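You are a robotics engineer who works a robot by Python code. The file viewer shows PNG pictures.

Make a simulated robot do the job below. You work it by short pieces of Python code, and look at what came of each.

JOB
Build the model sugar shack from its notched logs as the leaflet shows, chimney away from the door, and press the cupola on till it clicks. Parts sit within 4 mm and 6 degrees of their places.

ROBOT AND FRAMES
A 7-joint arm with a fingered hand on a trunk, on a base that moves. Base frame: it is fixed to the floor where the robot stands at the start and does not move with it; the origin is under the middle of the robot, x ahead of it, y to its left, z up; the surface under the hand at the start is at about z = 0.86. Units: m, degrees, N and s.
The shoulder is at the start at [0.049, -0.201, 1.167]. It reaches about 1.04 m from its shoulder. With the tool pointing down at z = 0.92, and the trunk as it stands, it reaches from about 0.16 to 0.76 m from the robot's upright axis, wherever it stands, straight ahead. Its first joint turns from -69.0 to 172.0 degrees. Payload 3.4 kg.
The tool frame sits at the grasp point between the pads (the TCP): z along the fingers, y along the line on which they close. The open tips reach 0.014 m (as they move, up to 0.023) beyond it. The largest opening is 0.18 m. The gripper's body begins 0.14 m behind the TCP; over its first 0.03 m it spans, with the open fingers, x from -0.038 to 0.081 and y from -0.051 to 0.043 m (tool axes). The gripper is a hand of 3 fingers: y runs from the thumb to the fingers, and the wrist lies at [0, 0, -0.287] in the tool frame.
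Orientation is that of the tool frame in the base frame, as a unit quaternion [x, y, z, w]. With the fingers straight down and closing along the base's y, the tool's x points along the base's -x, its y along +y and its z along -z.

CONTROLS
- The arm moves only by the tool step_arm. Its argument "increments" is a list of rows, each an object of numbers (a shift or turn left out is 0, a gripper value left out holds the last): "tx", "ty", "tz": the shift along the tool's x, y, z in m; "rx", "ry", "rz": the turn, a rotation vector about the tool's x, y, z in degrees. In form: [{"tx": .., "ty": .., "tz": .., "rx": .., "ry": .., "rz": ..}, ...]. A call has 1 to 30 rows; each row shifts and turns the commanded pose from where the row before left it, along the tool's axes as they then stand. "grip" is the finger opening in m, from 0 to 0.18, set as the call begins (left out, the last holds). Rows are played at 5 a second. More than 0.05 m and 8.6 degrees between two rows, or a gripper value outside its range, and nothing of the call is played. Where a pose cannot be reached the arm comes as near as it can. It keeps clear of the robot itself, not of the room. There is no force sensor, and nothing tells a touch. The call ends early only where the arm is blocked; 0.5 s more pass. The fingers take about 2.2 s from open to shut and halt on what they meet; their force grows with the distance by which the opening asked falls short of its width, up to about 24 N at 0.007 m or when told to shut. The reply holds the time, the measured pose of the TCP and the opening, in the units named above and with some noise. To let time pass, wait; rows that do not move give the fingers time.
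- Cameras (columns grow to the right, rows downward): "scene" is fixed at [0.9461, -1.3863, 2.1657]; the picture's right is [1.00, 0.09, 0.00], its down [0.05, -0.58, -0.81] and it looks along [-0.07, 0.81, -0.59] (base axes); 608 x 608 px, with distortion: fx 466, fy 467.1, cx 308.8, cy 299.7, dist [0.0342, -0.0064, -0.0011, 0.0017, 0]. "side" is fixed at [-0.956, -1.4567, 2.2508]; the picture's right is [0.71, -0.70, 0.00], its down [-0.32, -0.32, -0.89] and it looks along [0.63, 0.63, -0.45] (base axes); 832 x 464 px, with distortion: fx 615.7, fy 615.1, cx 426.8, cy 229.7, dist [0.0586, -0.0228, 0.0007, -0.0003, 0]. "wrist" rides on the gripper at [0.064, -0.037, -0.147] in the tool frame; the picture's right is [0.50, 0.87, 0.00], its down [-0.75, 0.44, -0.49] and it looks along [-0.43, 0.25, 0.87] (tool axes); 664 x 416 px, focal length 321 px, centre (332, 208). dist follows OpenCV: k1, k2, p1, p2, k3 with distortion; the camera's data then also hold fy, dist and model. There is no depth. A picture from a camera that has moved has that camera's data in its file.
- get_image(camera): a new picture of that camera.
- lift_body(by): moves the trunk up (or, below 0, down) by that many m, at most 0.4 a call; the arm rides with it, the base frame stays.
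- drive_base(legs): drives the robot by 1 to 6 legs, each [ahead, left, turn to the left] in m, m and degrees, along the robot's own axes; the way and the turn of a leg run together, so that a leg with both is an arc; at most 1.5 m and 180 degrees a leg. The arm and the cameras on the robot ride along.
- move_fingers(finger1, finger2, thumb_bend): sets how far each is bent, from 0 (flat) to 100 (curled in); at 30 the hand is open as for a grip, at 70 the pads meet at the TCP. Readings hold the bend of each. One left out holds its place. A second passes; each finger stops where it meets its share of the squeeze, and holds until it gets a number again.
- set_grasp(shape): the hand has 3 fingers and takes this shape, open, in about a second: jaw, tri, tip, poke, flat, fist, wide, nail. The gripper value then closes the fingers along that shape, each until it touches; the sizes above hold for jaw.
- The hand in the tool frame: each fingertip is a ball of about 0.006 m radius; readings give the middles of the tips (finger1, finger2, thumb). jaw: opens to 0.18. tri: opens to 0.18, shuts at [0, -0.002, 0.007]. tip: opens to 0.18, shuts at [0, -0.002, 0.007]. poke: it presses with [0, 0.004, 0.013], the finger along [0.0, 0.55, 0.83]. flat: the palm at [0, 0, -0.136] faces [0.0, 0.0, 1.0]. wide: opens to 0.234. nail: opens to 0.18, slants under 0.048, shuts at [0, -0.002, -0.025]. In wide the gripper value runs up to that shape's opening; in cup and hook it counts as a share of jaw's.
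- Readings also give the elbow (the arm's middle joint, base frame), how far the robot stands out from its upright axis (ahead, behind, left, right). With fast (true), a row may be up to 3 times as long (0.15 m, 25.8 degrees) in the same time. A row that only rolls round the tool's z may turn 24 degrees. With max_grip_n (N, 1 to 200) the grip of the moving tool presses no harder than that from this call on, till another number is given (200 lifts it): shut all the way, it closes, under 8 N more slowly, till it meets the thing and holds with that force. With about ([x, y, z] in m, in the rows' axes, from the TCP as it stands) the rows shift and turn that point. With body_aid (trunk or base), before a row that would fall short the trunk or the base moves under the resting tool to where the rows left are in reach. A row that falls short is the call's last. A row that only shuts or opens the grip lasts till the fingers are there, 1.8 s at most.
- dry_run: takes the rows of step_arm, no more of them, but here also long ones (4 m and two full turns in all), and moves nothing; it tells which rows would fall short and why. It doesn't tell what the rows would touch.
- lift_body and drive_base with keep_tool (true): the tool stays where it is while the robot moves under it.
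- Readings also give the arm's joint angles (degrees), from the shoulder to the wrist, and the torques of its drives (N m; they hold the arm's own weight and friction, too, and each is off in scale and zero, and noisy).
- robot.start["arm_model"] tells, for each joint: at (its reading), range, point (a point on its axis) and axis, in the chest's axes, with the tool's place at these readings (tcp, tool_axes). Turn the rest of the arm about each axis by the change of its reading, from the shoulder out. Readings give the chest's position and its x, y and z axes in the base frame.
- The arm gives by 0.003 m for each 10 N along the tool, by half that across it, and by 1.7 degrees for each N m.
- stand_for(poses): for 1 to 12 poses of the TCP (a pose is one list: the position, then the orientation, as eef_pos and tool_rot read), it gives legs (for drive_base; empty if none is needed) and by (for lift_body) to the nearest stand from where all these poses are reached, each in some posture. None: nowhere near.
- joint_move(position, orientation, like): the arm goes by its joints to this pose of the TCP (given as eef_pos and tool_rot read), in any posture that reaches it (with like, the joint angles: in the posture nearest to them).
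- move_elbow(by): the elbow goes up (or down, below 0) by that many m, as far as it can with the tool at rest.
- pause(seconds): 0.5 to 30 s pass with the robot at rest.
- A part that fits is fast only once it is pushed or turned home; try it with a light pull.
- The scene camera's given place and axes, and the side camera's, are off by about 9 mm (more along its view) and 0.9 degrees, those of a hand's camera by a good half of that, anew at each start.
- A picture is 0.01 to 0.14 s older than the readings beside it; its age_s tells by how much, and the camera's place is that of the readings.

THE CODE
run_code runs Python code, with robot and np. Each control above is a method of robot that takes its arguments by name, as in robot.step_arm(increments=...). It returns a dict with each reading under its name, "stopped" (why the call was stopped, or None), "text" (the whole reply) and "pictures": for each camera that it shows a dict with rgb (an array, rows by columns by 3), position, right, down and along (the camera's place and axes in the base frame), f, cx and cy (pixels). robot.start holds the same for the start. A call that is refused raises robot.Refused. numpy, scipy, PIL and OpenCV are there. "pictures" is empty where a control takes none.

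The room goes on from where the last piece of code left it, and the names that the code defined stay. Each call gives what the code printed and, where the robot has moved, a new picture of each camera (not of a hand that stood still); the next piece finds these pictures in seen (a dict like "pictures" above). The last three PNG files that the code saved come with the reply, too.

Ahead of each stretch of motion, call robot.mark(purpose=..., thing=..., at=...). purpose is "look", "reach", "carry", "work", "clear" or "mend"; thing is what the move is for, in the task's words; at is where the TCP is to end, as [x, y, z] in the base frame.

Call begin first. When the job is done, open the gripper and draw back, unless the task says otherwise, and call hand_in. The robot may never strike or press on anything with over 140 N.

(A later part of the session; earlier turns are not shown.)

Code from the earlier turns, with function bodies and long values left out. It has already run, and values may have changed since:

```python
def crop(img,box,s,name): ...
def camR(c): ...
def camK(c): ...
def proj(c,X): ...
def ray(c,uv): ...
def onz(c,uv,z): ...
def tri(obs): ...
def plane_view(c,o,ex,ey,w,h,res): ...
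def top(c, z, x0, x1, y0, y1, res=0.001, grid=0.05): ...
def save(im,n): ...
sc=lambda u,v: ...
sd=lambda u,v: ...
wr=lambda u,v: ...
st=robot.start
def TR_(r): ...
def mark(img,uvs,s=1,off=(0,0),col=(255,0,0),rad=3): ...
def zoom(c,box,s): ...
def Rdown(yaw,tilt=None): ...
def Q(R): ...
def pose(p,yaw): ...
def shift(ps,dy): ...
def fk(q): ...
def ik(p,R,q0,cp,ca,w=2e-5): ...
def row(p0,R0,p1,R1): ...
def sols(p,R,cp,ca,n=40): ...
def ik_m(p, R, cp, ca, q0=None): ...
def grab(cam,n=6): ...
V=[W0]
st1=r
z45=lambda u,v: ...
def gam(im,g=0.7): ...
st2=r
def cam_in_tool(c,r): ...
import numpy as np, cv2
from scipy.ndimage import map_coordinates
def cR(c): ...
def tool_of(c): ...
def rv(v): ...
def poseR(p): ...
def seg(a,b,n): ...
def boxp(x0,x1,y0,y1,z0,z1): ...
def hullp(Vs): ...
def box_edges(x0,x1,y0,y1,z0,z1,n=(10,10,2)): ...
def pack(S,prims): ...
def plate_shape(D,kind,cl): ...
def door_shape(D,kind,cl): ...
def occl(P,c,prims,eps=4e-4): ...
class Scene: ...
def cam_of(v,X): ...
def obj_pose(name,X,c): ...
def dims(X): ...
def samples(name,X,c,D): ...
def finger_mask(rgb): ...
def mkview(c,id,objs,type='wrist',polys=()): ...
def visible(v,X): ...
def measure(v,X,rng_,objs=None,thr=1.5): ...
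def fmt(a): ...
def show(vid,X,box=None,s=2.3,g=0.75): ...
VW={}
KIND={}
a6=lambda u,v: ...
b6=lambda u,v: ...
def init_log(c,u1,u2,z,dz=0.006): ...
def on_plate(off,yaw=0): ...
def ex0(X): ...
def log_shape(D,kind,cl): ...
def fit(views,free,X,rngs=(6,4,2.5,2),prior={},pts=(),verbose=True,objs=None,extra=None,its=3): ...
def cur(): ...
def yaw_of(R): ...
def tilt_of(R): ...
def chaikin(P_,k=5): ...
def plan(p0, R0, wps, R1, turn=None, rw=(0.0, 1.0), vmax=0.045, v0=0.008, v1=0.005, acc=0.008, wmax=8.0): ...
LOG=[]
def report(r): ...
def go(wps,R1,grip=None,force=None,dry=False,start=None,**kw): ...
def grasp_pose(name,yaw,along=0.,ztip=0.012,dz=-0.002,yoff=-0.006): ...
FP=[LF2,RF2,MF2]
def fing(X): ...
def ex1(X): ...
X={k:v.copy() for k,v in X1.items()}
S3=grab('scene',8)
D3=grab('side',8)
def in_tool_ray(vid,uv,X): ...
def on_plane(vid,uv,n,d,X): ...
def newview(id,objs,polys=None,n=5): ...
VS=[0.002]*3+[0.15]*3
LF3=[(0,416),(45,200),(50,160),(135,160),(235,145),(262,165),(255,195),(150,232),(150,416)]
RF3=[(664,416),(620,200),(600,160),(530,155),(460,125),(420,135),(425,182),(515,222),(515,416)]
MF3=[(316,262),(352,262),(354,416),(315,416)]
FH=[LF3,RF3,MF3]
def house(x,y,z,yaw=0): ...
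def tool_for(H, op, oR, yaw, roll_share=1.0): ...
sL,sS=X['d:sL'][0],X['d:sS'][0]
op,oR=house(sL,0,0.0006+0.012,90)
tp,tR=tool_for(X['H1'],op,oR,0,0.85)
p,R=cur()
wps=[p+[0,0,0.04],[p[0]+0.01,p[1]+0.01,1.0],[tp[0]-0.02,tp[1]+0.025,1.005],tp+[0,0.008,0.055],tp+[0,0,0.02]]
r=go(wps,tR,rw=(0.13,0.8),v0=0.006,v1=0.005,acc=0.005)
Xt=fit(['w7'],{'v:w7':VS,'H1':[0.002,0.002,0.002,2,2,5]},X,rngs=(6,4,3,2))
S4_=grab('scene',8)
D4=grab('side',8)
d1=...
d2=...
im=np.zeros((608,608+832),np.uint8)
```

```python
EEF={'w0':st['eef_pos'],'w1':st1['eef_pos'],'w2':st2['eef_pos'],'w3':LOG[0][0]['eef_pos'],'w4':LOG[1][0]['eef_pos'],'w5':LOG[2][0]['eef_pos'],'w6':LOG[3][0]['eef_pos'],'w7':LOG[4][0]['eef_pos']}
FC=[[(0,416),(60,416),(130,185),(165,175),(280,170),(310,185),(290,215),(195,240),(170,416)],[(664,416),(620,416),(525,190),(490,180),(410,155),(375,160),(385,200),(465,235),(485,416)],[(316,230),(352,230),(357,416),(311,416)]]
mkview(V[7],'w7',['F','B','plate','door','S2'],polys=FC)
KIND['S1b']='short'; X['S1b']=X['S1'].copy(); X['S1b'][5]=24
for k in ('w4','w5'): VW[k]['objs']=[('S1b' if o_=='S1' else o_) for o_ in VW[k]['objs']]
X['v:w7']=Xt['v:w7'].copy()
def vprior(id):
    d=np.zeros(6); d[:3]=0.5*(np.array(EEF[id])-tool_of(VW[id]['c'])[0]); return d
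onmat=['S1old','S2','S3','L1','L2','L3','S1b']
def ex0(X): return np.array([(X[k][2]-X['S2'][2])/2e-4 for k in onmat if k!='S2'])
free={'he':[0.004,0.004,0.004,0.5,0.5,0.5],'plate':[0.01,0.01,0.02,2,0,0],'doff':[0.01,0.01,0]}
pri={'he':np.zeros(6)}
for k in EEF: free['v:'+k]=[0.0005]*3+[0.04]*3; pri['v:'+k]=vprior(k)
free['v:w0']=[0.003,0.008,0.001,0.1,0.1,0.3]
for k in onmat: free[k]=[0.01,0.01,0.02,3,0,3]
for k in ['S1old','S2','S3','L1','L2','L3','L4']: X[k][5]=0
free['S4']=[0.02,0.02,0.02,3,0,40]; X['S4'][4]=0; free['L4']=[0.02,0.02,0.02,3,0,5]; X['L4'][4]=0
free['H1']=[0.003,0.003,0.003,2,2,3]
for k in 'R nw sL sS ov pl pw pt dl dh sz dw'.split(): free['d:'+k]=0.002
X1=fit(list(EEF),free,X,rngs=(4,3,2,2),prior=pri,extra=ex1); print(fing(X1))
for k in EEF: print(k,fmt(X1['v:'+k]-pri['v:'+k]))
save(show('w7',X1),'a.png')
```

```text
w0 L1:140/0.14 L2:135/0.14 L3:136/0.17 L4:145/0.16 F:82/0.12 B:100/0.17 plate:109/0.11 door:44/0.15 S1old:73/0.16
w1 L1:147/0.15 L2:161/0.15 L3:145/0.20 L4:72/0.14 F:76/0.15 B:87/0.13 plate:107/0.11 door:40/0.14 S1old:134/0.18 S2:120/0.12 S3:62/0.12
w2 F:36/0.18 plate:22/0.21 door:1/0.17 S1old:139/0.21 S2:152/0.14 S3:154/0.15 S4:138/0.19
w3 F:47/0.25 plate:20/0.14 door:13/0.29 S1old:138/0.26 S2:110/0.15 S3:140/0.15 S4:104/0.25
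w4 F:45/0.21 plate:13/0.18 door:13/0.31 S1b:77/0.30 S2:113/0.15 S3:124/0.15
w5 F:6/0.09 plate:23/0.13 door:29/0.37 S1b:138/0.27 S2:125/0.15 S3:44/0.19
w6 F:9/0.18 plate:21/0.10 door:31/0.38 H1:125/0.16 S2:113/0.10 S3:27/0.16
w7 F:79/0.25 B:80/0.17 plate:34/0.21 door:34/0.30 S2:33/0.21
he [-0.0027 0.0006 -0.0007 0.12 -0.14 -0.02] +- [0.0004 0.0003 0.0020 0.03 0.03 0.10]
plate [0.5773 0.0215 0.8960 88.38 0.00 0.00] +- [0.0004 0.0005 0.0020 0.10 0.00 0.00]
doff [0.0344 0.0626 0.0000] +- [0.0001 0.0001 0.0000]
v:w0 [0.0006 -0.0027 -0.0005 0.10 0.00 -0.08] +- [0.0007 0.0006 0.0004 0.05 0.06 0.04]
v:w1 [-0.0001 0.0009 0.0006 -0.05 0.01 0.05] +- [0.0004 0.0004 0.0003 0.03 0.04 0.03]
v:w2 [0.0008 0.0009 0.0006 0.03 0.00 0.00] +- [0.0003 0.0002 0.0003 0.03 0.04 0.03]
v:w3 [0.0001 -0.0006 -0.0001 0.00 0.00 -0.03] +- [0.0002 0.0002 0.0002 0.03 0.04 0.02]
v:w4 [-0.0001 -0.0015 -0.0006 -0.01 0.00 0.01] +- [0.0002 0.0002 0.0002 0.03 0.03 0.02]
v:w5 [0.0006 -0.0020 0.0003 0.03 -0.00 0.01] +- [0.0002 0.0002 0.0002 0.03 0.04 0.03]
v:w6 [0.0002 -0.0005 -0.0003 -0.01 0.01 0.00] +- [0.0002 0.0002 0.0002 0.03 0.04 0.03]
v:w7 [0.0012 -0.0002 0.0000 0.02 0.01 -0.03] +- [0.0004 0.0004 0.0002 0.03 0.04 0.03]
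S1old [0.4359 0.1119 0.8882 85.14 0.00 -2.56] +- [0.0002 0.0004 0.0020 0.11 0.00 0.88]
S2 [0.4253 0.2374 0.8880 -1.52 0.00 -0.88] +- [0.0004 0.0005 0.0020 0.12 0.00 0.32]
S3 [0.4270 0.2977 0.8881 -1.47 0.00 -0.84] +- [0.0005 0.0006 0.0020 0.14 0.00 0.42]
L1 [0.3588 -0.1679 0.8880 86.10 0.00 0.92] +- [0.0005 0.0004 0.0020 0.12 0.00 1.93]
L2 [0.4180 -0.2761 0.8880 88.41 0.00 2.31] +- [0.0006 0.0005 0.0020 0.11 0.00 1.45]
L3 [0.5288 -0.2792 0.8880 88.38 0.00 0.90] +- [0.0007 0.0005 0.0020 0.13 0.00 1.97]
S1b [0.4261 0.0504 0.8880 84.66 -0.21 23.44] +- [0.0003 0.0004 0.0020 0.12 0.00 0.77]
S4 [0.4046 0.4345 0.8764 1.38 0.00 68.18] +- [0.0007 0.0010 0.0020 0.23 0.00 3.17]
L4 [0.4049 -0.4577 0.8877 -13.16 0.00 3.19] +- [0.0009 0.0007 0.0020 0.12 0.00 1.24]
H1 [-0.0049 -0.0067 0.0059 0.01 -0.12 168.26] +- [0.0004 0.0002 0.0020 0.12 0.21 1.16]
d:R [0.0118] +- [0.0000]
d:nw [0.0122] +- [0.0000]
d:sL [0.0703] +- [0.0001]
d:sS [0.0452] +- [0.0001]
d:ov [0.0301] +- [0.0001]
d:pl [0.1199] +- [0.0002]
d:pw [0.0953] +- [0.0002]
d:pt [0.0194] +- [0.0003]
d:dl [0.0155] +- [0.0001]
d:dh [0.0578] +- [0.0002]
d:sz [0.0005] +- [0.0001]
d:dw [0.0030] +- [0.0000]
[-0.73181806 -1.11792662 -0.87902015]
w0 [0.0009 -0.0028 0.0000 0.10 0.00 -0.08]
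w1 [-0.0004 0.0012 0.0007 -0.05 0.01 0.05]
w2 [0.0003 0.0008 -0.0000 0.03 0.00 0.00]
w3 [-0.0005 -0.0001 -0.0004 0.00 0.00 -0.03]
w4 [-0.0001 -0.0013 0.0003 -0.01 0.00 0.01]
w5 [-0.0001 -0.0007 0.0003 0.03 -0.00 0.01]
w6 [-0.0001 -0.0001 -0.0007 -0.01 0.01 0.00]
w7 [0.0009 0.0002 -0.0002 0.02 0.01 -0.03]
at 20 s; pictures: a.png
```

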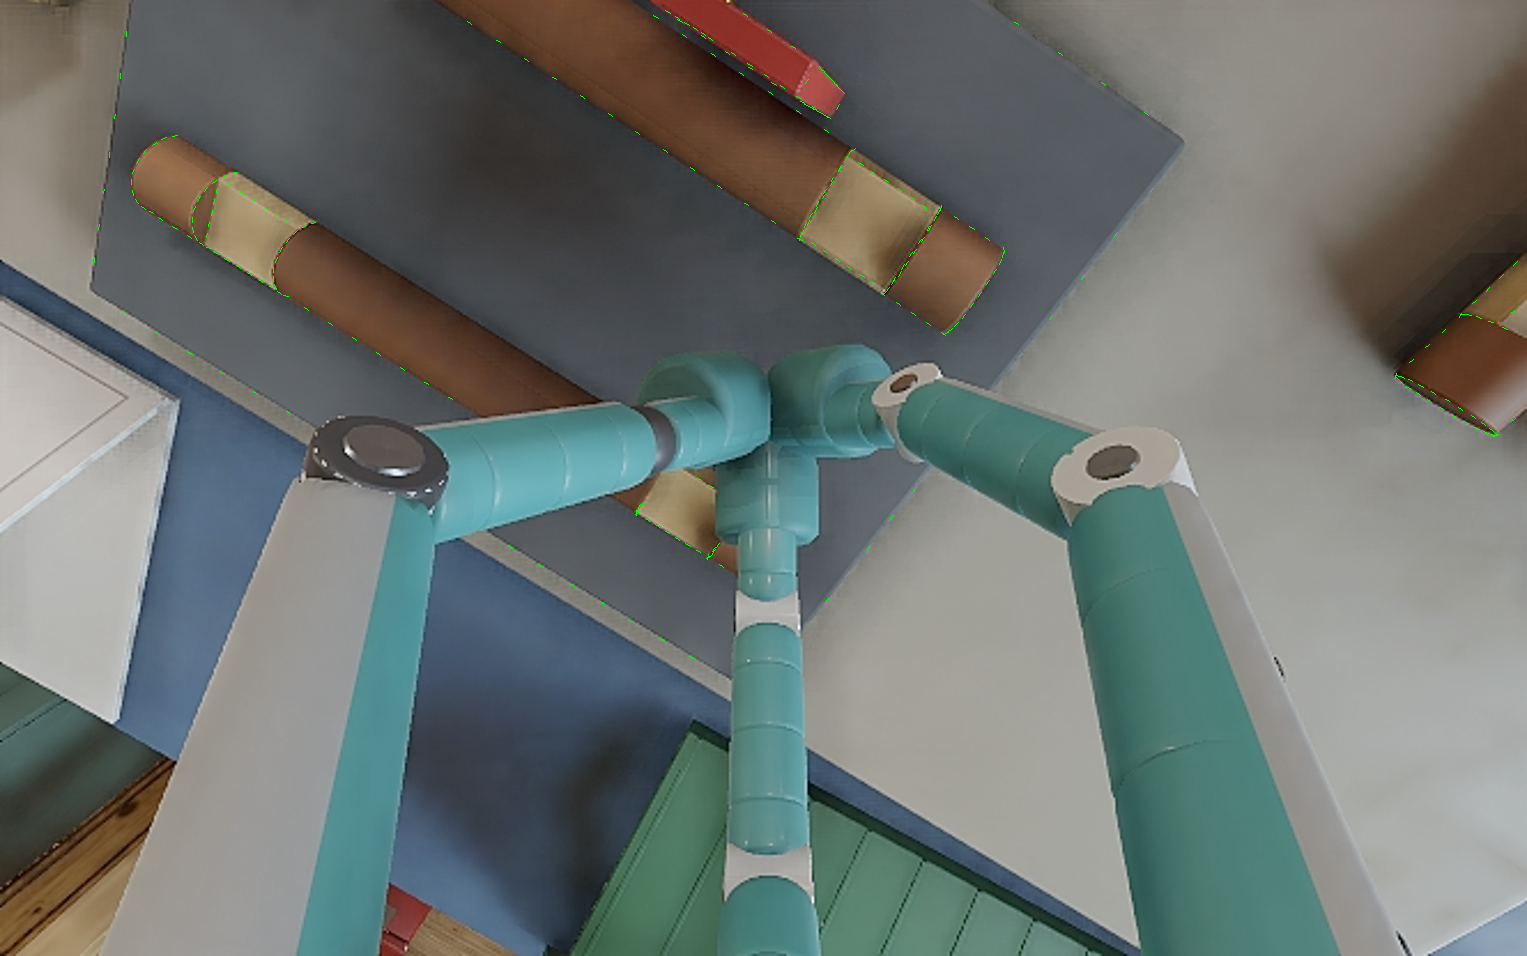

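```python
X={k:v.copy() for k,v in X1.items()}
def cpt(name,loc):
    def f(X,c):
        p,R=obj_pose(name,X,c); return p+R@np.array(loc)
    return f
pl,pw=X['d:pl'][0],X['d:pw'][0]
s4=lambda u,v:np.array([130+u/4-0.5,270+v/4-0.5]); d6=lambda u,v:np.array([330+u/6-0.5,220+v/6-0.5])
X['S1']=X['S1b'].copy()
mkview(S4_,'s1',['L1','L2','L3','L4','F','B','plate','door','S1'],type='scene'); mkview(D4,'d1',['L1','L2','L3','L4','F','B','plate','door','S1'],type='side')
ptsS=[('s1',cpt('plate',[-pl,pw,0]),s4(371,400),1),('s1',cpt('plate',[-pl,-pw,0]),s4(561,413),1),('s1',cpt('plate',[pl,-pw,0]),s4(603,261),1),('s1',cpt('L4',[-0.0703,0,0.004]),s4(94,685),1),('s1',cpt('L4',[0.0703,0,0.004]),s4(240,732),1)]
ptsD=[('d1',cpt('plate',[-pl,pw,0]),d6(672,538),1),('d1',cpt('plate',[pl,pw,0]),d6(437,390),1),('d1',cpt('plate',[-pl,-pw,0]),d6(872,437),1),('d1',cpt('L4',[-0.0703,0,0.004]),d6(937,900),1),('d1',cpt('L4',[0.0703,0,0.004]),d6(1135,820),1)]
CS=[0.012]*3+[1]*3; fr={'cam:scene':CS,'cam:side':CS}; pr={'cam:scene':np.zeros(6),'cam:side':np.zeros(6)}
X=fit(['s1','d1'],fr,X,rngs=(0,),pts=ptsS+ptsD,prior=pr)
fr['S1']=[0.005,0.005,0,5,0,0]
X=fit(['s1','d1'],fr,X,rngs=(2.6,2,2),prior=pr)
save(show('s1',X,(130,270,350,500),5),'a.png'); save(show('d1',X,(330,220,560,400),6),'b.png')
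```

```text
pts [-0.9, -0.1, -0.2, 1.0, 0.2, -0.5, -0.1, -0.1, 0.9, -0.3, 0.2, 0.2, -1.1, 0.2, 0.7, -0.8, 0.1, 0.3, 0.0, 0.1]
cam:scene [0.0010 0.0043 -0.0011 0.62 0.11 0.66] +- [0.0109 0.0085 0.0106 0.32 0.43 0.33]
cam:side [-0.0036 -0.0061 0.0013 -0.40 -0.39 0.30] +- [0.0109 0.0096 0.0114 0.34 0.39 0.30]
s1 L1:114/0.20 L2:108/0.21 L3:121/0.20 L4:110/0.33 F:82/0.21 B:83/0.30 plate:56/0.13 door:11/0.38 S1:115/0.23
d1 L1:127/0.16 L2:130/0.16 L3:128/0.15 L4:116/0.33 F:75/0.37 B:82/0.31 plate:105/0.21 door:16/0.21 S1:105/0.36
cam:scene [0.0042 0.0026 0.0098 0.46 0.05 0.78] +- [0.0063 0.0037 0.0069 0.20 0.23 0.11]
cam:side [-0.0045 -0.0159 0.0126 -0.65 -0.45 0.65] +- [0.0059 0.0043 0.0072 0.14 0.18 0.11]
S1 [0.4205 0.0505 0.8880 90.15 -0.21 23.44] +- [0.0007 0.0010 0.0000 0.63 0.00 0.00]
at 20 s; pictures: a.png, b.png
```

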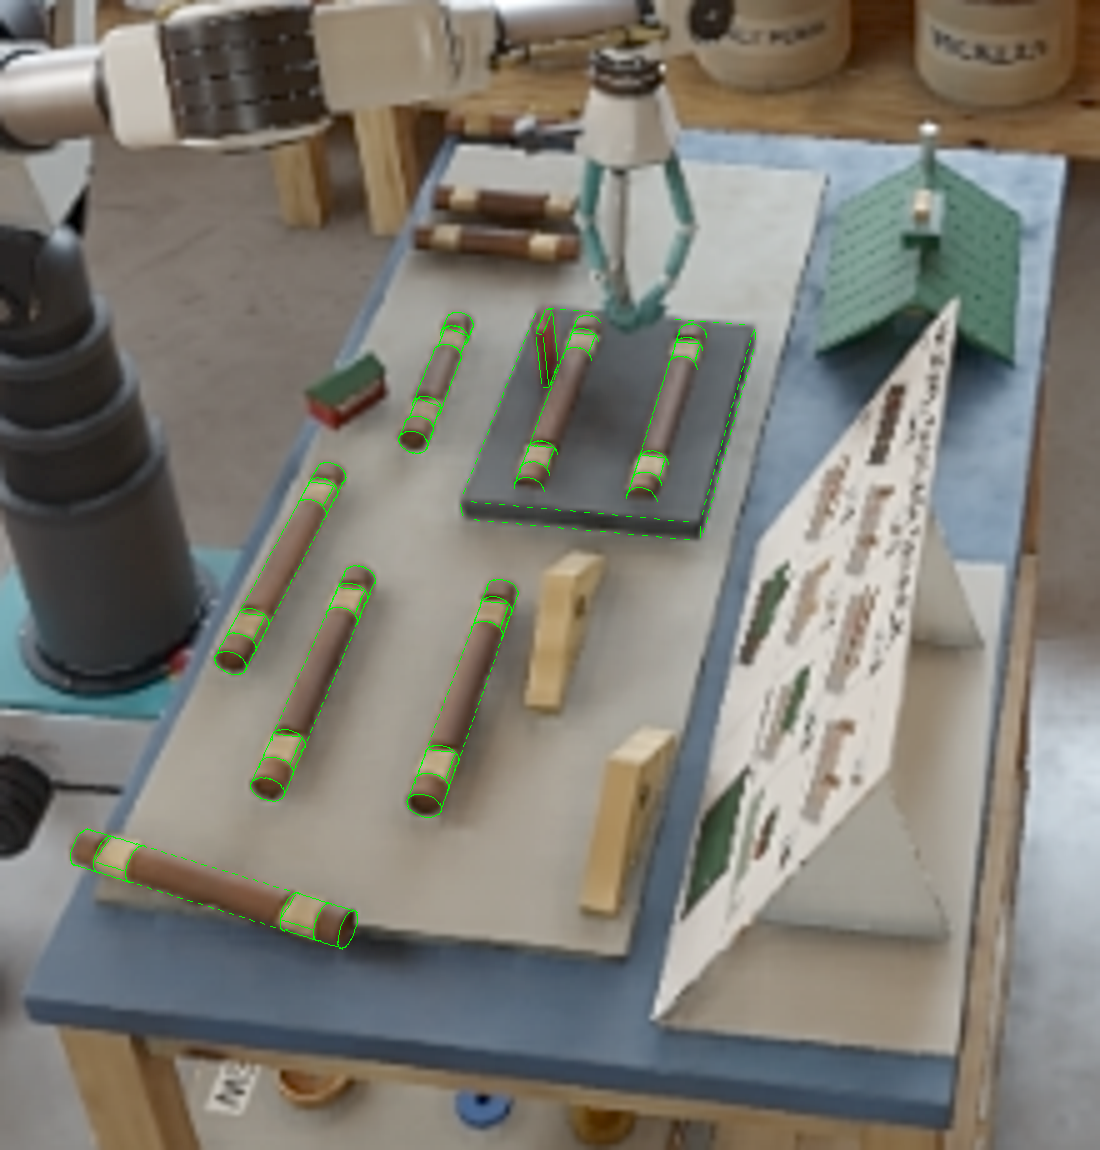

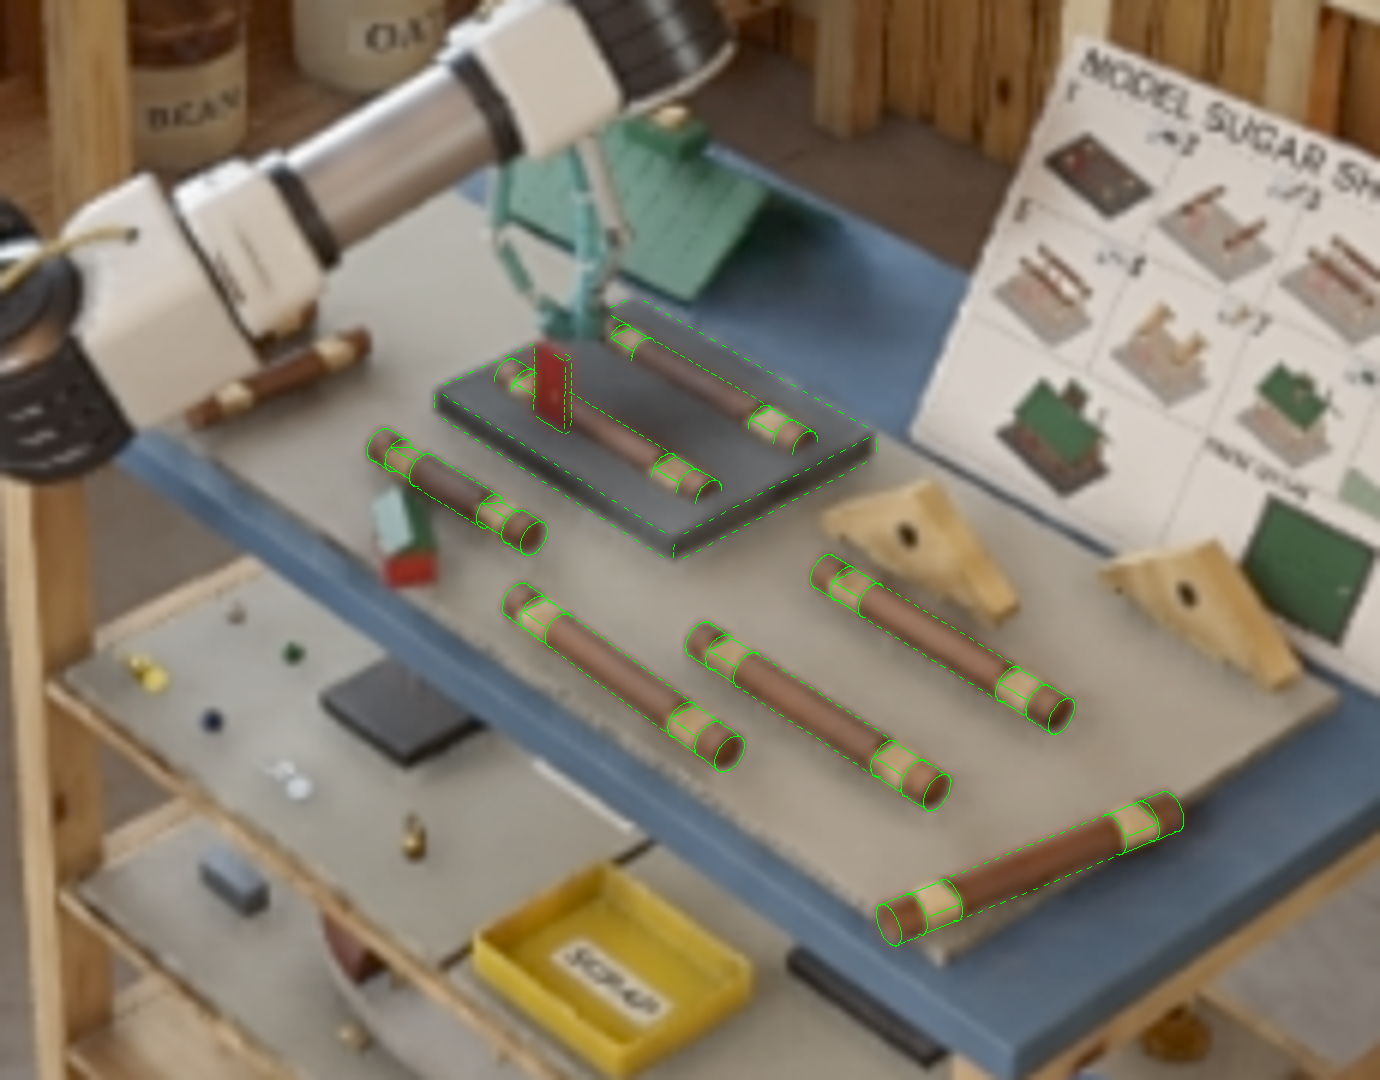

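```python
def cur(avg=True):
    p,R=tool_of(robot.get_image(camera='wrist')['pictures']['wrist'])
    if avg and LAST is not None: p=0.5*(p+np.array(LAST['eef_pos']))
    return p,R
LAST=LOG[-1][0]
def report(r):
    global LAST
    LAST=r; p,R=cur(); LOG.append((r,p,R))
    print('t',r['time'],'stopped',r['stopped'],'tcp',np.round(p,4),'yaw %.2f'%yaw_of(R),'tilt',tilt_of(R),'grip',r['grip_width'])
    print('  tips',r['fingertips'],'q',r['joint angles'],'tau',r['joint torques'])
    if r['stopped']: print(r['text'])
def newview(id,objs,polys=None,n=5):
    W=grab('wrist',n); V.append(W); mkview(W,id,objs,polys=FP if polys is None else polys); EEF[id]=LAST['eef_pos']; X['v:'+id]=vprior(id); return W
VS=[0.001]*3+[0.06]*3
gp,gR=grasp_pose('S1',90,ztip=0.008,dz=-0.0045,yoff=-0.007); p,R=cur(); print(gp)
robot.mark(purpose='mend',thing='short log',at=gp.tolist())
r=go([p+[0,0.005,0.05],[p[0]-0.03,p[1]+0.01,1.01],[gp[0],gp[1]+0.02,1.0],gp+[0,0,0.05],gp],gR,grip=0.055,rw=(0.1,0.72),v1=0.003,acc=0.004)
newview('w8',['F','B','plate','door','S1','S2','S3'])
X['S1'][4:]=[0,10]
Xt=fit(['w8'],{'v:w8':VS,'S1':[0.003,0.003,0.0005,3,0,20]},X,rngs=(6,4,3,2))
c=cam_of(VW['w8'],Xt); p,R=c['tool']; print('in tool',R.T@(Xt['S1'][:3]-p))
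save(show('w8',Xt),'a.png'); save(gam(zoom(V[-1],(200,0,470,320),4.5)),'b.png')
```

```text
[0.41349943 0.05047148 0.89145046]
21 rows
t 24.5 stopped None tcp [0.4146 0.0507 0.8904] yaw 89.96 tilt [-0.16  0.16] grip 0.0551
  tips [[0.0298, 0.0172, 0.0069], [-0.0295, 0.0164, 0.0065], [0.0, -0.0344, 0.0074]] q [117.7, 48.6, -114.2, 120.1, -81.1, 77.1, 67.4] tau [17.25, -2.18, 8.56, -1.09, 1.01, -0.15, 0.1]
w8 F:9/0.23 plate:19/0.14 door:34/0.40 S1:130/0.15 S2:111/0.14 S3:34/0.11
v:w8 [0.0008 -0.0019 0.0002 0.01 0.02 0.03] +- [0.0001 0.0001 0.0002 0.04 0.05 0.03]
S1 [0.4202 0.0508 0.8881 90.09 0.00 28.75] +- [0.0001 0.0001 0.0002 0.06 0.00 2.83]
in tool [-0.00066057 -0.0053232   0.00220323]
at 25 s; pictures: scene, wrist, side, a.png, b.png
```

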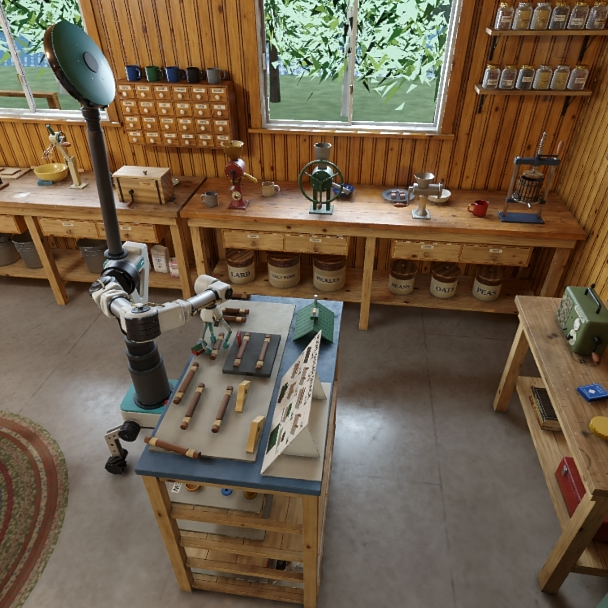

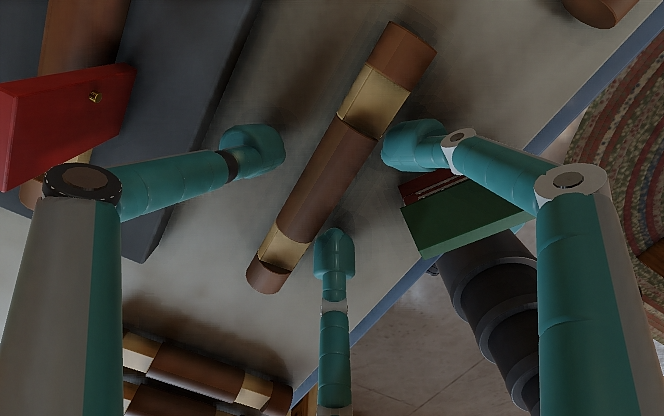

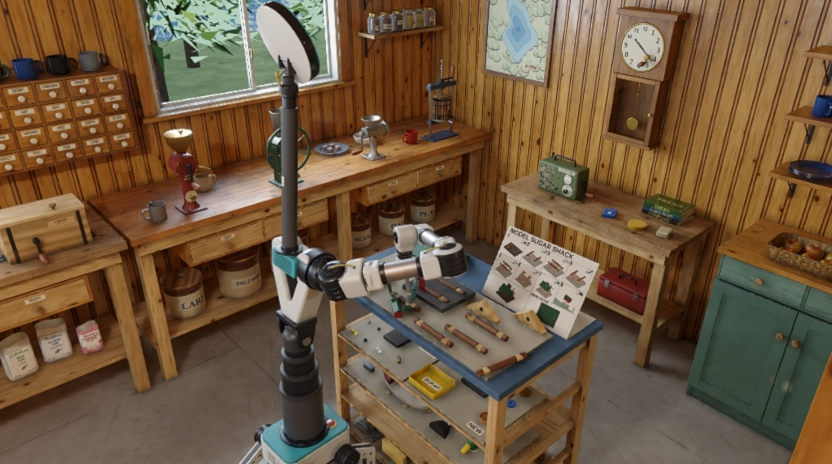

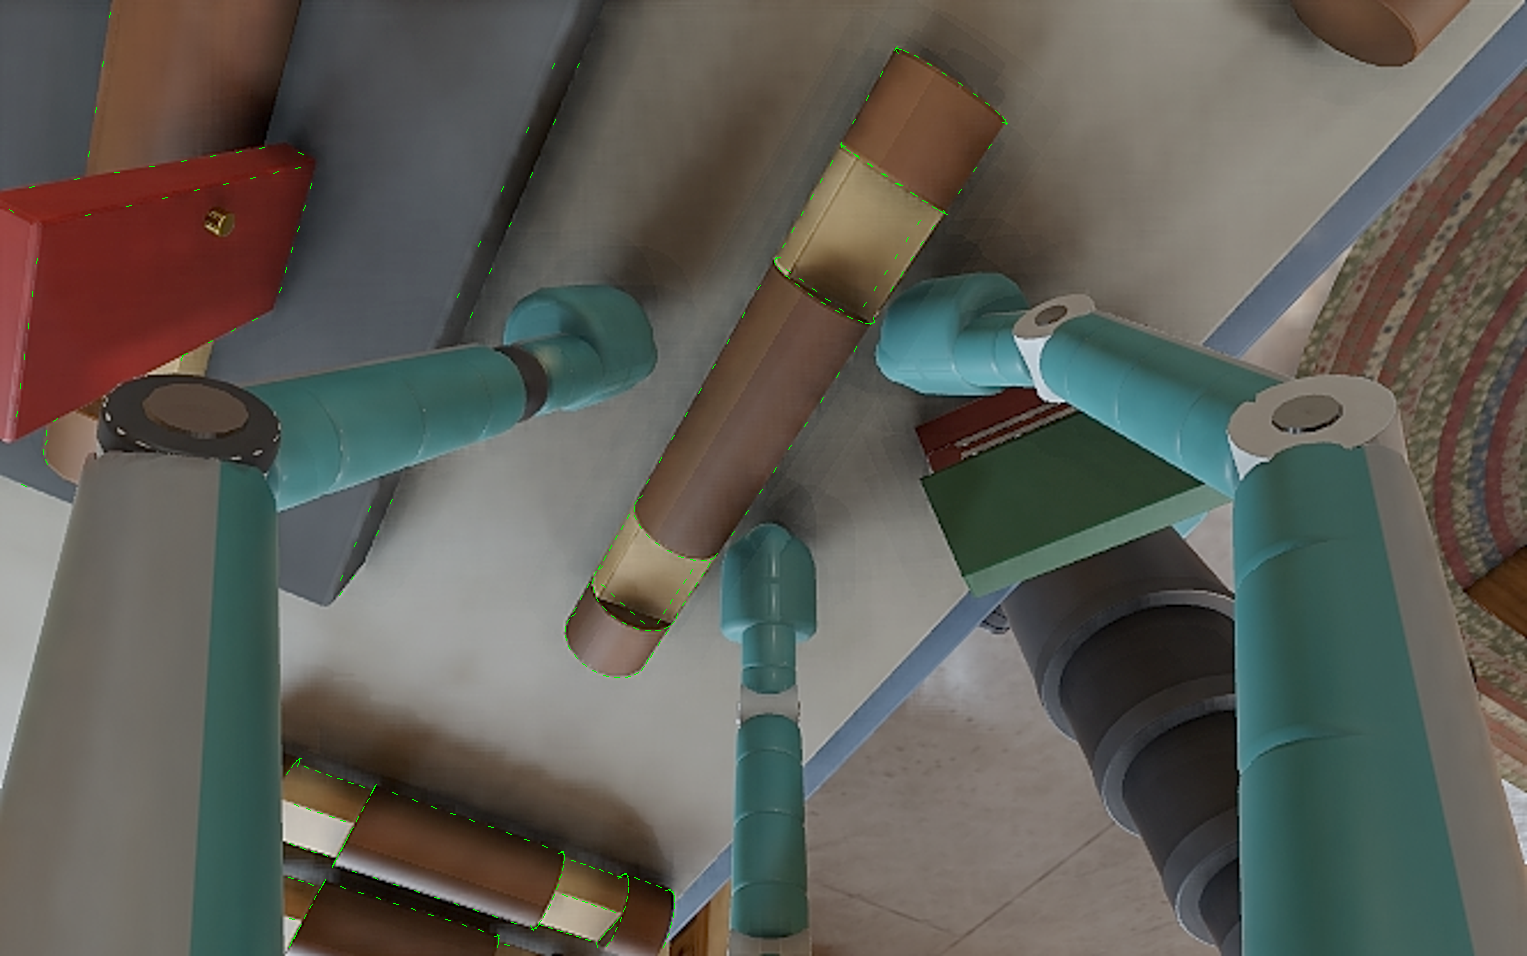

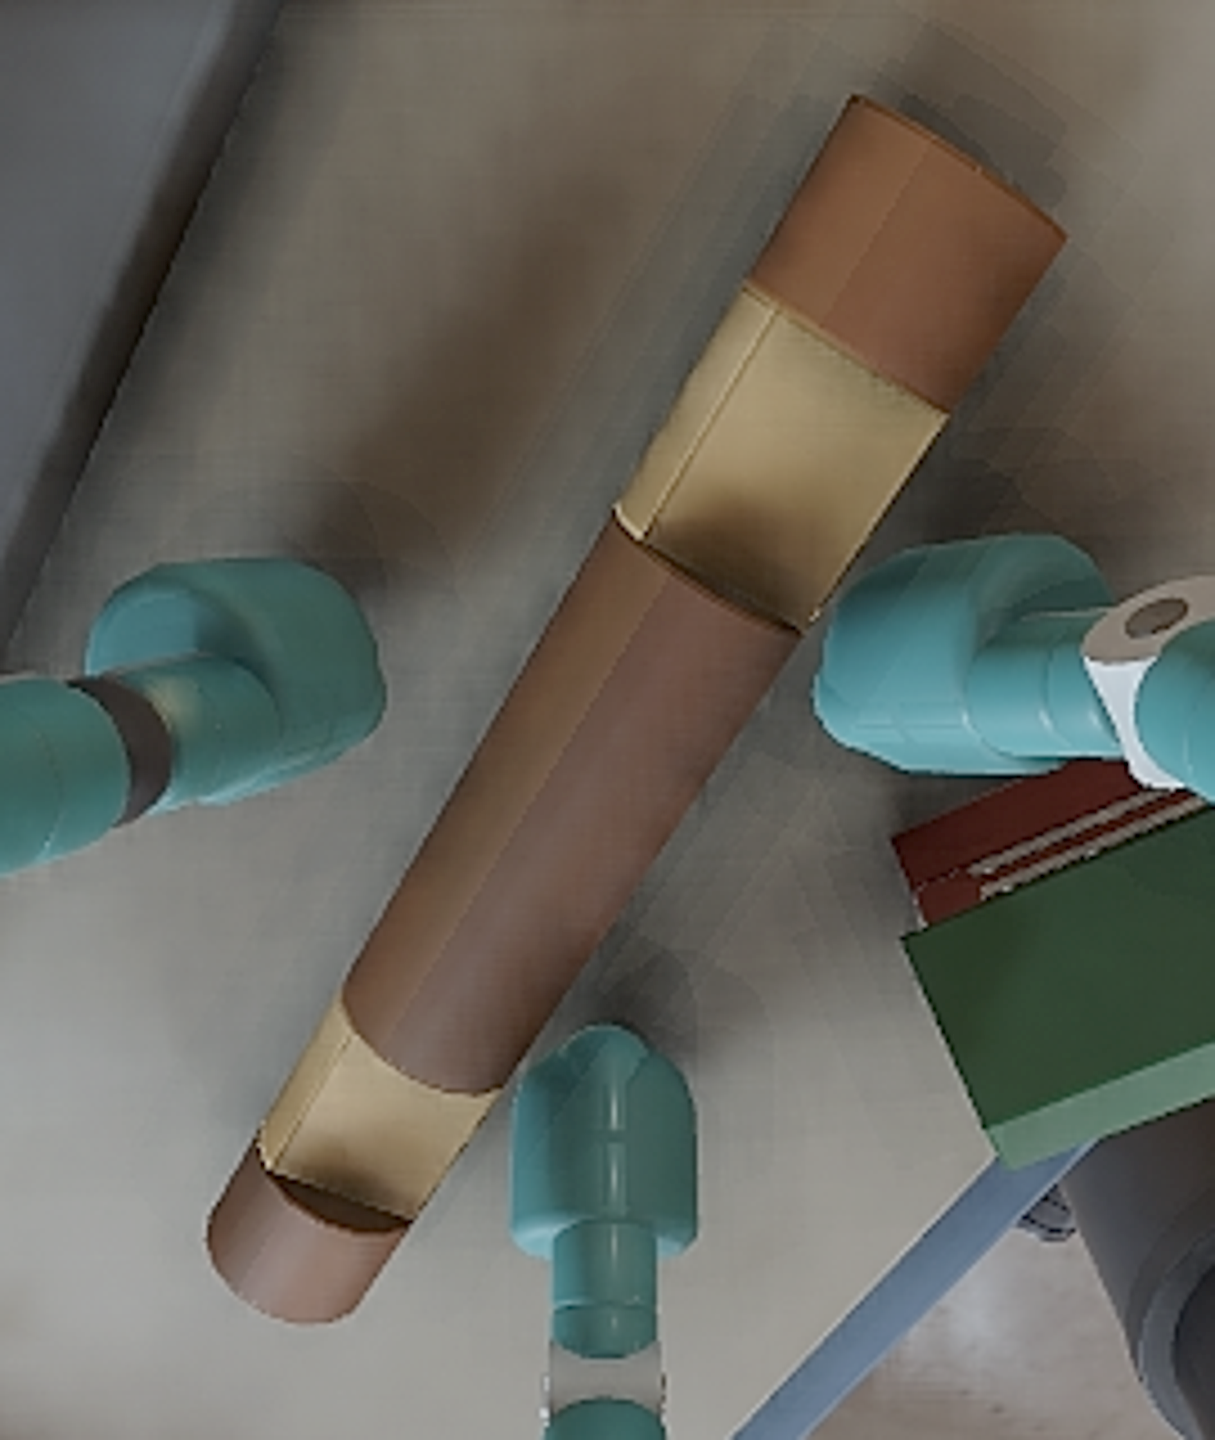

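```python
X['v:w8']=Xt['v:w8'].copy(); X['S1']=Xt['S1'].copy()
p,R=cur()
robot.mark(purpose='reach',thing='short log',at=p.tolist())
r=robot.step_arm(increments=[{}],grip=0.02,max_grip_n=200); report(r)
def fit_held(vid,name,rolls=(160,170,180,190,200),sig=[0.003,0.003,0.003,3,3,6],others={},show_=True,rng0=(8,5,3)):
    global X
    fr={'v:'+vid:VS,name:sig[:5]+[0]}; fr.update(others); pr={'v:'+vid:vprior(vid)}
    Xa=fit([vid],fr,X,rngs=rng0,prior=pr,verbose=False)
    # roll: the strongest edges along the necks
    v=VW[vid]; c=cam_of(v,Xa); best=[]
    for ro in np.arange(rolls[0]-20,rolls[-1]+20.1,1):
        Xa[name][5]=ro; best.append((neck_score(v,Xa,name),ro))
    Xa[name][5]=max(best)[1]
    pk=[(round(s,1),ro) for i,(s,ro) in enumerate(best[1:-1],1) if s>best[i-1][0] and s>=best[i+1][0]]
    print('roll peaks',sorted(pk)[::-1][:3])
    fr[name]=sig[:5]+[1.5]
    X=fit([vid],fr,Xa,rngs=(2.5,2),prior=pr)
def neck_score(v,X,name):
    c=cam_of(v,X); D=dims(X); p,R=obj_pose(name,X,c); cl=R.T@(c['position']-p); Rr,h=D['R'],D['h']; w=np.sqrt(Rr*Rr-h*h); s=D['sL'] if KIND[name]=='long' else D['sS']
    tot=0
    for sg in (-1,1):
        for y in (-w,w):
            for z in (-h,h):
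                ang=np.degrees(np.arccos((y*cl[1]+z*cl[2])/Rr/np.hypot(cl[1],cl[2])))
                if ang>62: continue
                xs=sg*(s+np.linspace(-0.006,0.006,9)); P_=np.c_[xs,np.full(9,y),np.full(9,z)]@R.T+p; uv=proj(c,P_); t=uv[-1]-uv[0]; t/=np.linalg.norm(t); nn=np.array([-t[1],t[0]])
                ok=(uv[:,0]>3)&(uv[:,0]<660)&(uv[:,1]>3)&(uv[:,1]<412)
                if not ok.any(): continue
                uv=uv[ok]; uv=uv[~v['mask'][uv[:,1].astype(int),uv[:,0].astype(int)]]
                if len(uv)==0: continue
                f=lambda o_:map_coordinates(v['lab'][...,0],[uv[:,1]+o_*nn[1],uv[:,0]+o_*nn[0]],order=1).mean()
                tot+=abs(f(0.8)-f(-0.8))
    return tot
newview('w9',['F','B','plate','door','H1','S2','S3'],FH)
X['H1']=np.array([-0.001,-0.0067,0.002,0,0,180.]); fit_held('w9','H1')
save(gam(zoom(V[-1],(200,0,470,320),4)),'a.png')
robot.mark(purpose='carry',thing='short log',at=(p+[0,0,0.02]).tolist())
r=go([p+[0,0,0.02]],R,v0=0.004,v1=0.004,acc=0.002)
newview('w10',['F','B','plate','door','H1','S2','S3'],FH); fit_held('w10','H1')
save(gam(zoom(V[-1],(200,0,470,320),4)),'b.png')
```

```text
t 25.7 stopped None tcp [0.4146 0.0505 0.8904] yaw 89.93 tilt [-0.15  0.17] grip 0.0243
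  tips [[0.0044, 0.0093, 0.0033], [-0.0019, 0.009, 0.0028], [0.0006, -0.0203, 0.0061]] q [117.7, 48.7, -114.2, 120.1, -81.1, 77.1, 67.4] tau [17.53, -2.58, 9.11, -0.98, 1.1, -0.1, 0.08]
roll peaks [(np.float32(26.4), np.float64(171.0)), (np.float32(11.3), np.float64(181.0)), (np.float32(4.1), np.float64(161.0))]
w9 F:15/0.23 plate:17/0.15 door:35/0.38 H1:126/0.20 S2:82/0.14 S3:12/1.07
v:w9 [0.0007 -0.0020 -0.0001 -0.03 0.03 0.03] +- [0.0001 0.0001 0.0002 0.04 0.04 0.03]
H1 [-0.0004 -0.0054 -0.0002 -1.92 -0.54 171.87] +- [0.0001 0.0001 0.0002 0.07 0.20 1.05]
4 rows
t 27.1 stopped None tcp [0.4151 0.0506 0.9109] yaw 90.02 tilt [-0.2   0.18] grip 0.0245
  tips [[0.0061, 0.0061, 0.0039], [-0.0037, 0.0067, 0.0036], [-0.0002, -0.0222, 0.0064]] q [119.2, 48.9, -112.7, 119.8, -78.9, 79.1, 66.8] tau [17.58, -3.25, 9.0, -1.51, 1.17, -0.04, 0.04]
roll peaks [(np.float32(9.5), np.float64(170.0)), (np.float32(9.4), np.float64(181.0)), (np.float32(4.5), np.float64(162.0))]
w10 F:9/0.15 plate:19/0.10 door:43/0.25 H1:125/0.19 S2:113/0.16 S3:55/0.17
v:w10 [-0.0001 -0.0007 -0.0004 0.01 0.04 -0.03] +- [0.0001 0.0001 0.0002 0.04 0.05 0.03]
H1 [-0.0006 -0.0063 -0.0001 -1.35 -0.81 170.72] +- [0.0000 0.0001 0.0002 0.07 0.20 1.24]
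at 27 s; pictures: scene, wrist, side, a.png, b.png
```

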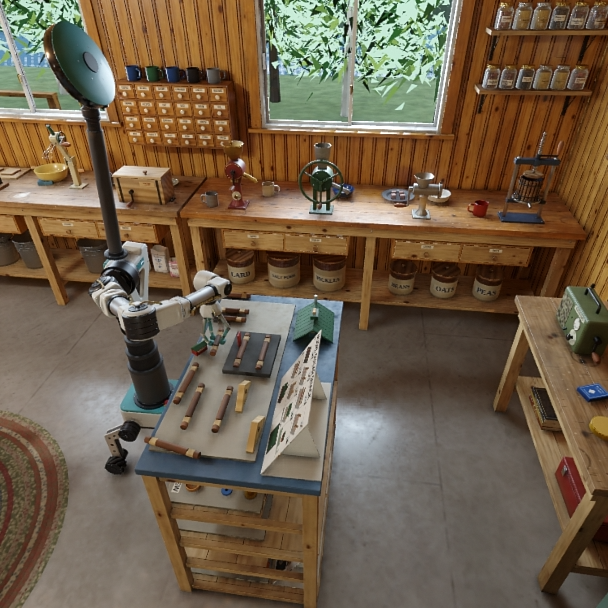

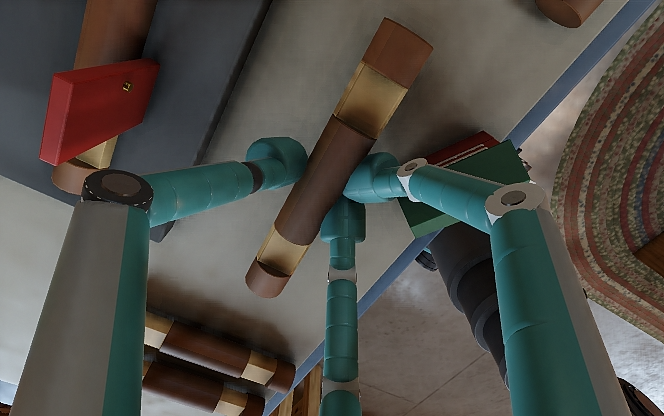

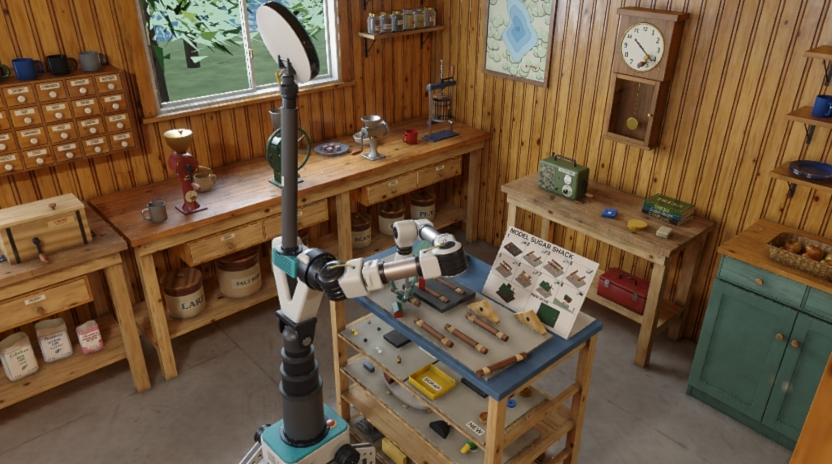

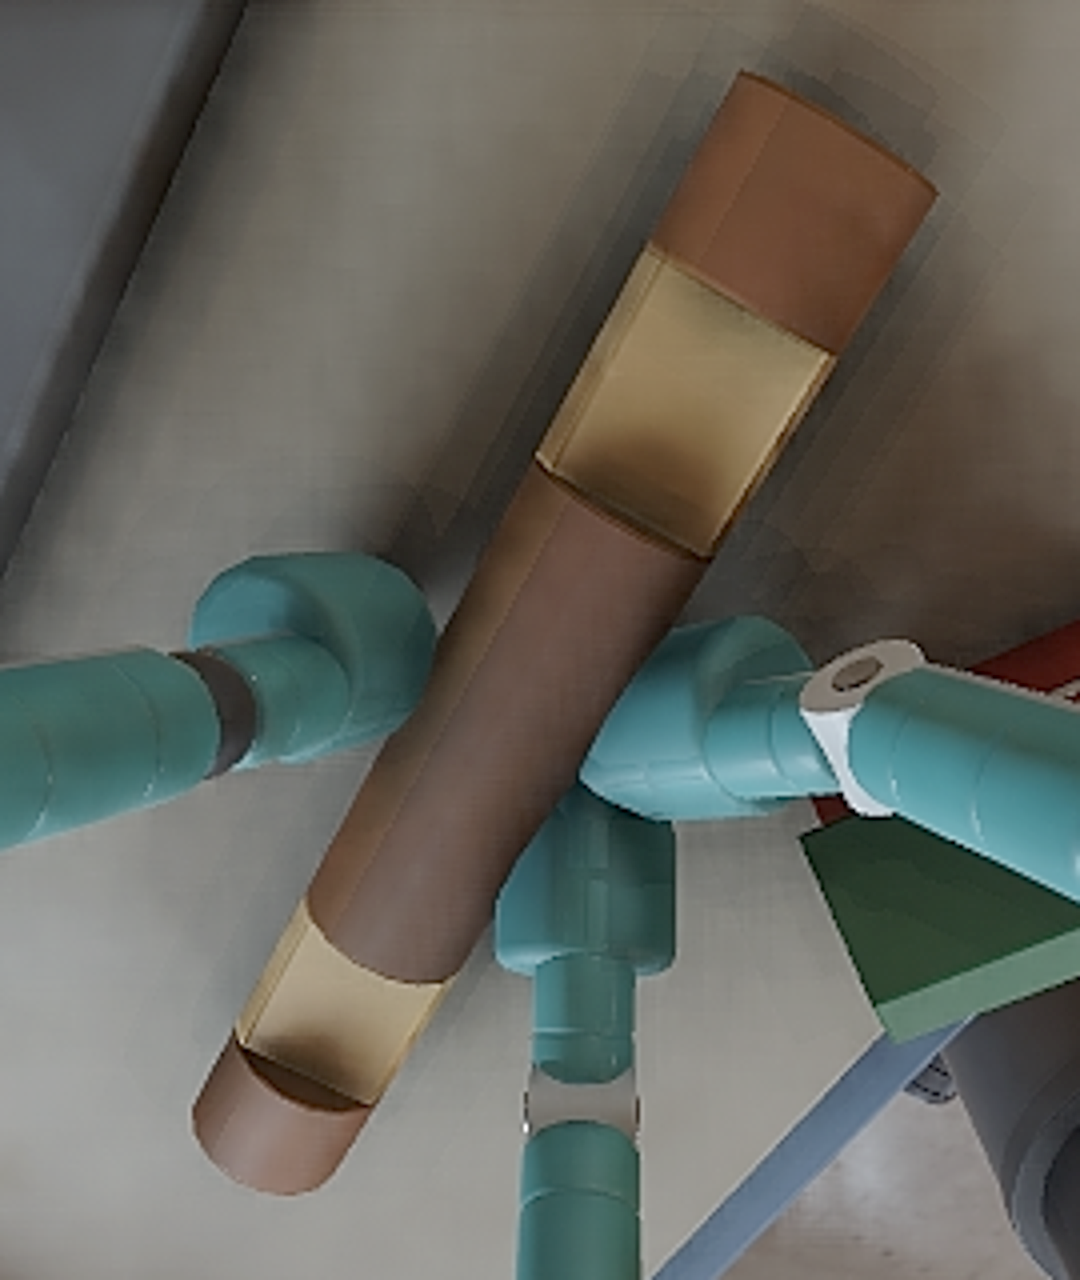

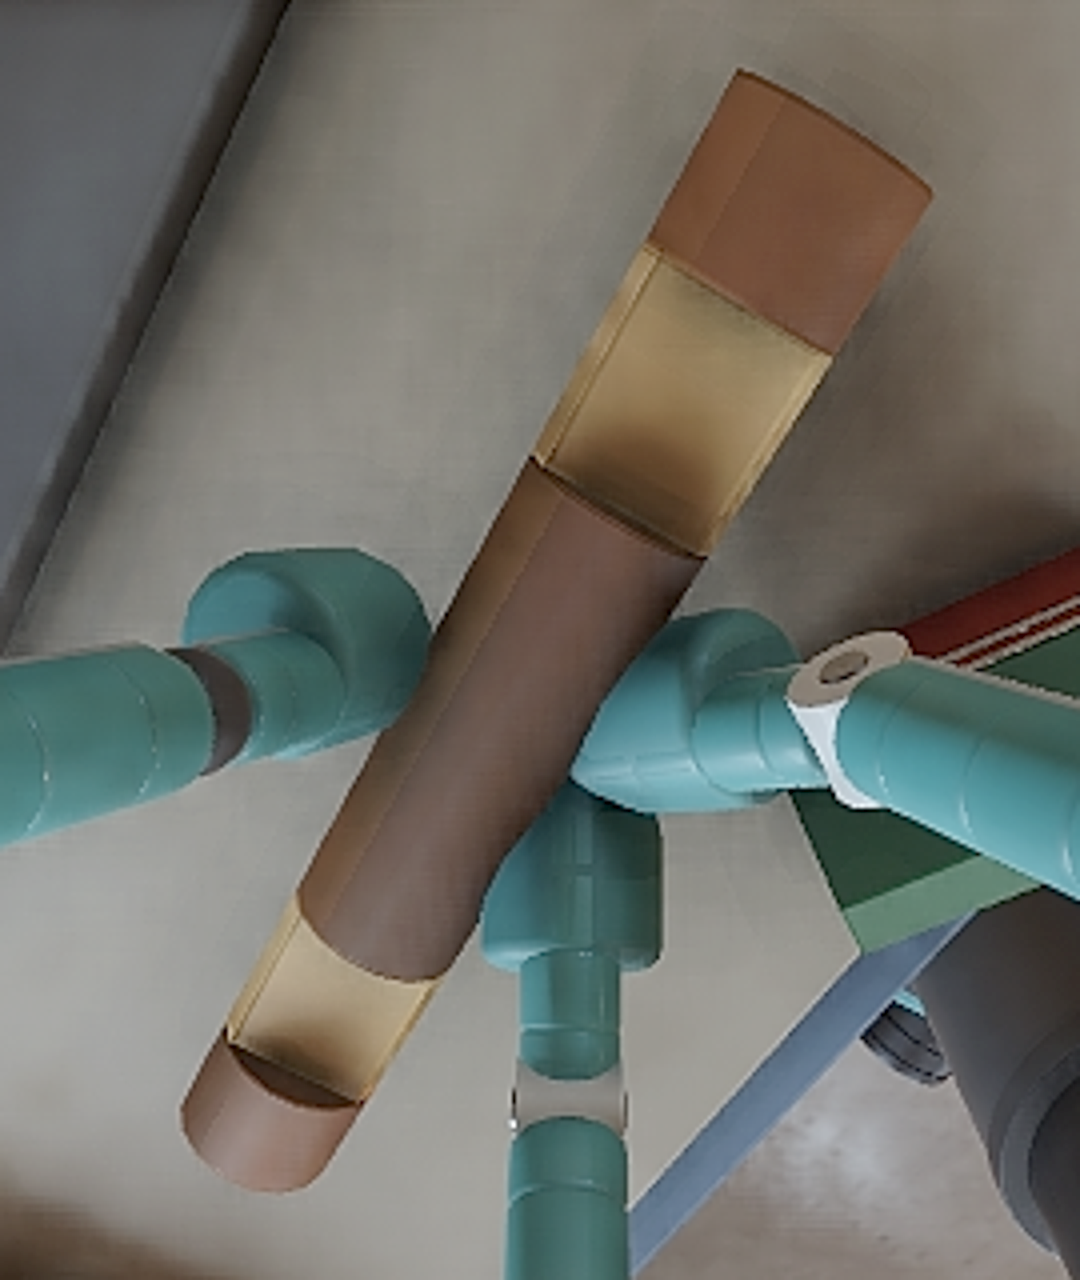

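```python
X['H1'][5]=175.5; X['d:h'][0]=0.0063
sL,sS=X['d:sL'][0],X['d:sS'][0]
op,oR=house(sL,0,0.0005+0.0126,90)
tp,tR=tool_for(X['H1'],op,oR,0,1.0); print(op,tp,yaw_of(tR),tilt_of(tR))
p,R=cur()
robot.mark(purpose='carry',thing='short log',at=tp.tolist())
wps=[p+[0,0,0.03],[p[0]+0.01,p[1]+0.01,0.995],[tp[0]-0.02,tp[1]+0.025,1.0],tp+[0,0.008,0.055],tp+[0,0,0.02]]
r=go(wps,tR,rw=(0.1,0.8),v0=0.006,v1=0.005,acc=0.005)
newview('w11',['F','B','plate','door','H1','S2'],FH); fit_held('w11','H1')
save(show('w11',X),'a.png')
```

```text
[0.57930178 0.09180831 0.90909941] [0.57905354 0.09811139 0.90853869] -3.02301010450071 [-4.47  0.93]
19 rows
t 31.4 stopped None tcp [0.5775 0.0979 0.9305] yaw -2.82 tilt [-4.1   0.38] grip 0.0249
  tips [[0.0055, 0.0064, 0.0047], [-0.0036, 0.0064, 0.0039], [-0.0002, -0.0222, 0.0064]] q [120.3, 27.8, -120.0, 85.9, -68.9, 78.6, 142.5] tau [23.45, -0.51, 9.2, -2.88, 1.01, -0.1, 0.04]
roll peaks [(np.float32(17.4), np.float64(178.0)), (np.float32(15.6), np.float64(167.0)), (np.float32(0.8), np.float64(146.0))]
w11 F:50/0.20 B:76/0.19 plate:19/0.14 door:25/0.38 H1:125/0.16 S2:53/0.30
v:w11 [-0.0001 0.0007 -0.0007 -0.00 0.04 0.05] +- [0.0000 0.0001 0.0001 0.04 0.05 0.02]
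H1 [-0.0006 -0.0078 -0.0001 -1.14 -0.67 178.84] +- [0.0000 0.0001 0.0002 0.06 0.21 0.75]
at 31 s; pictures: scene, wrist, side, a.png
```

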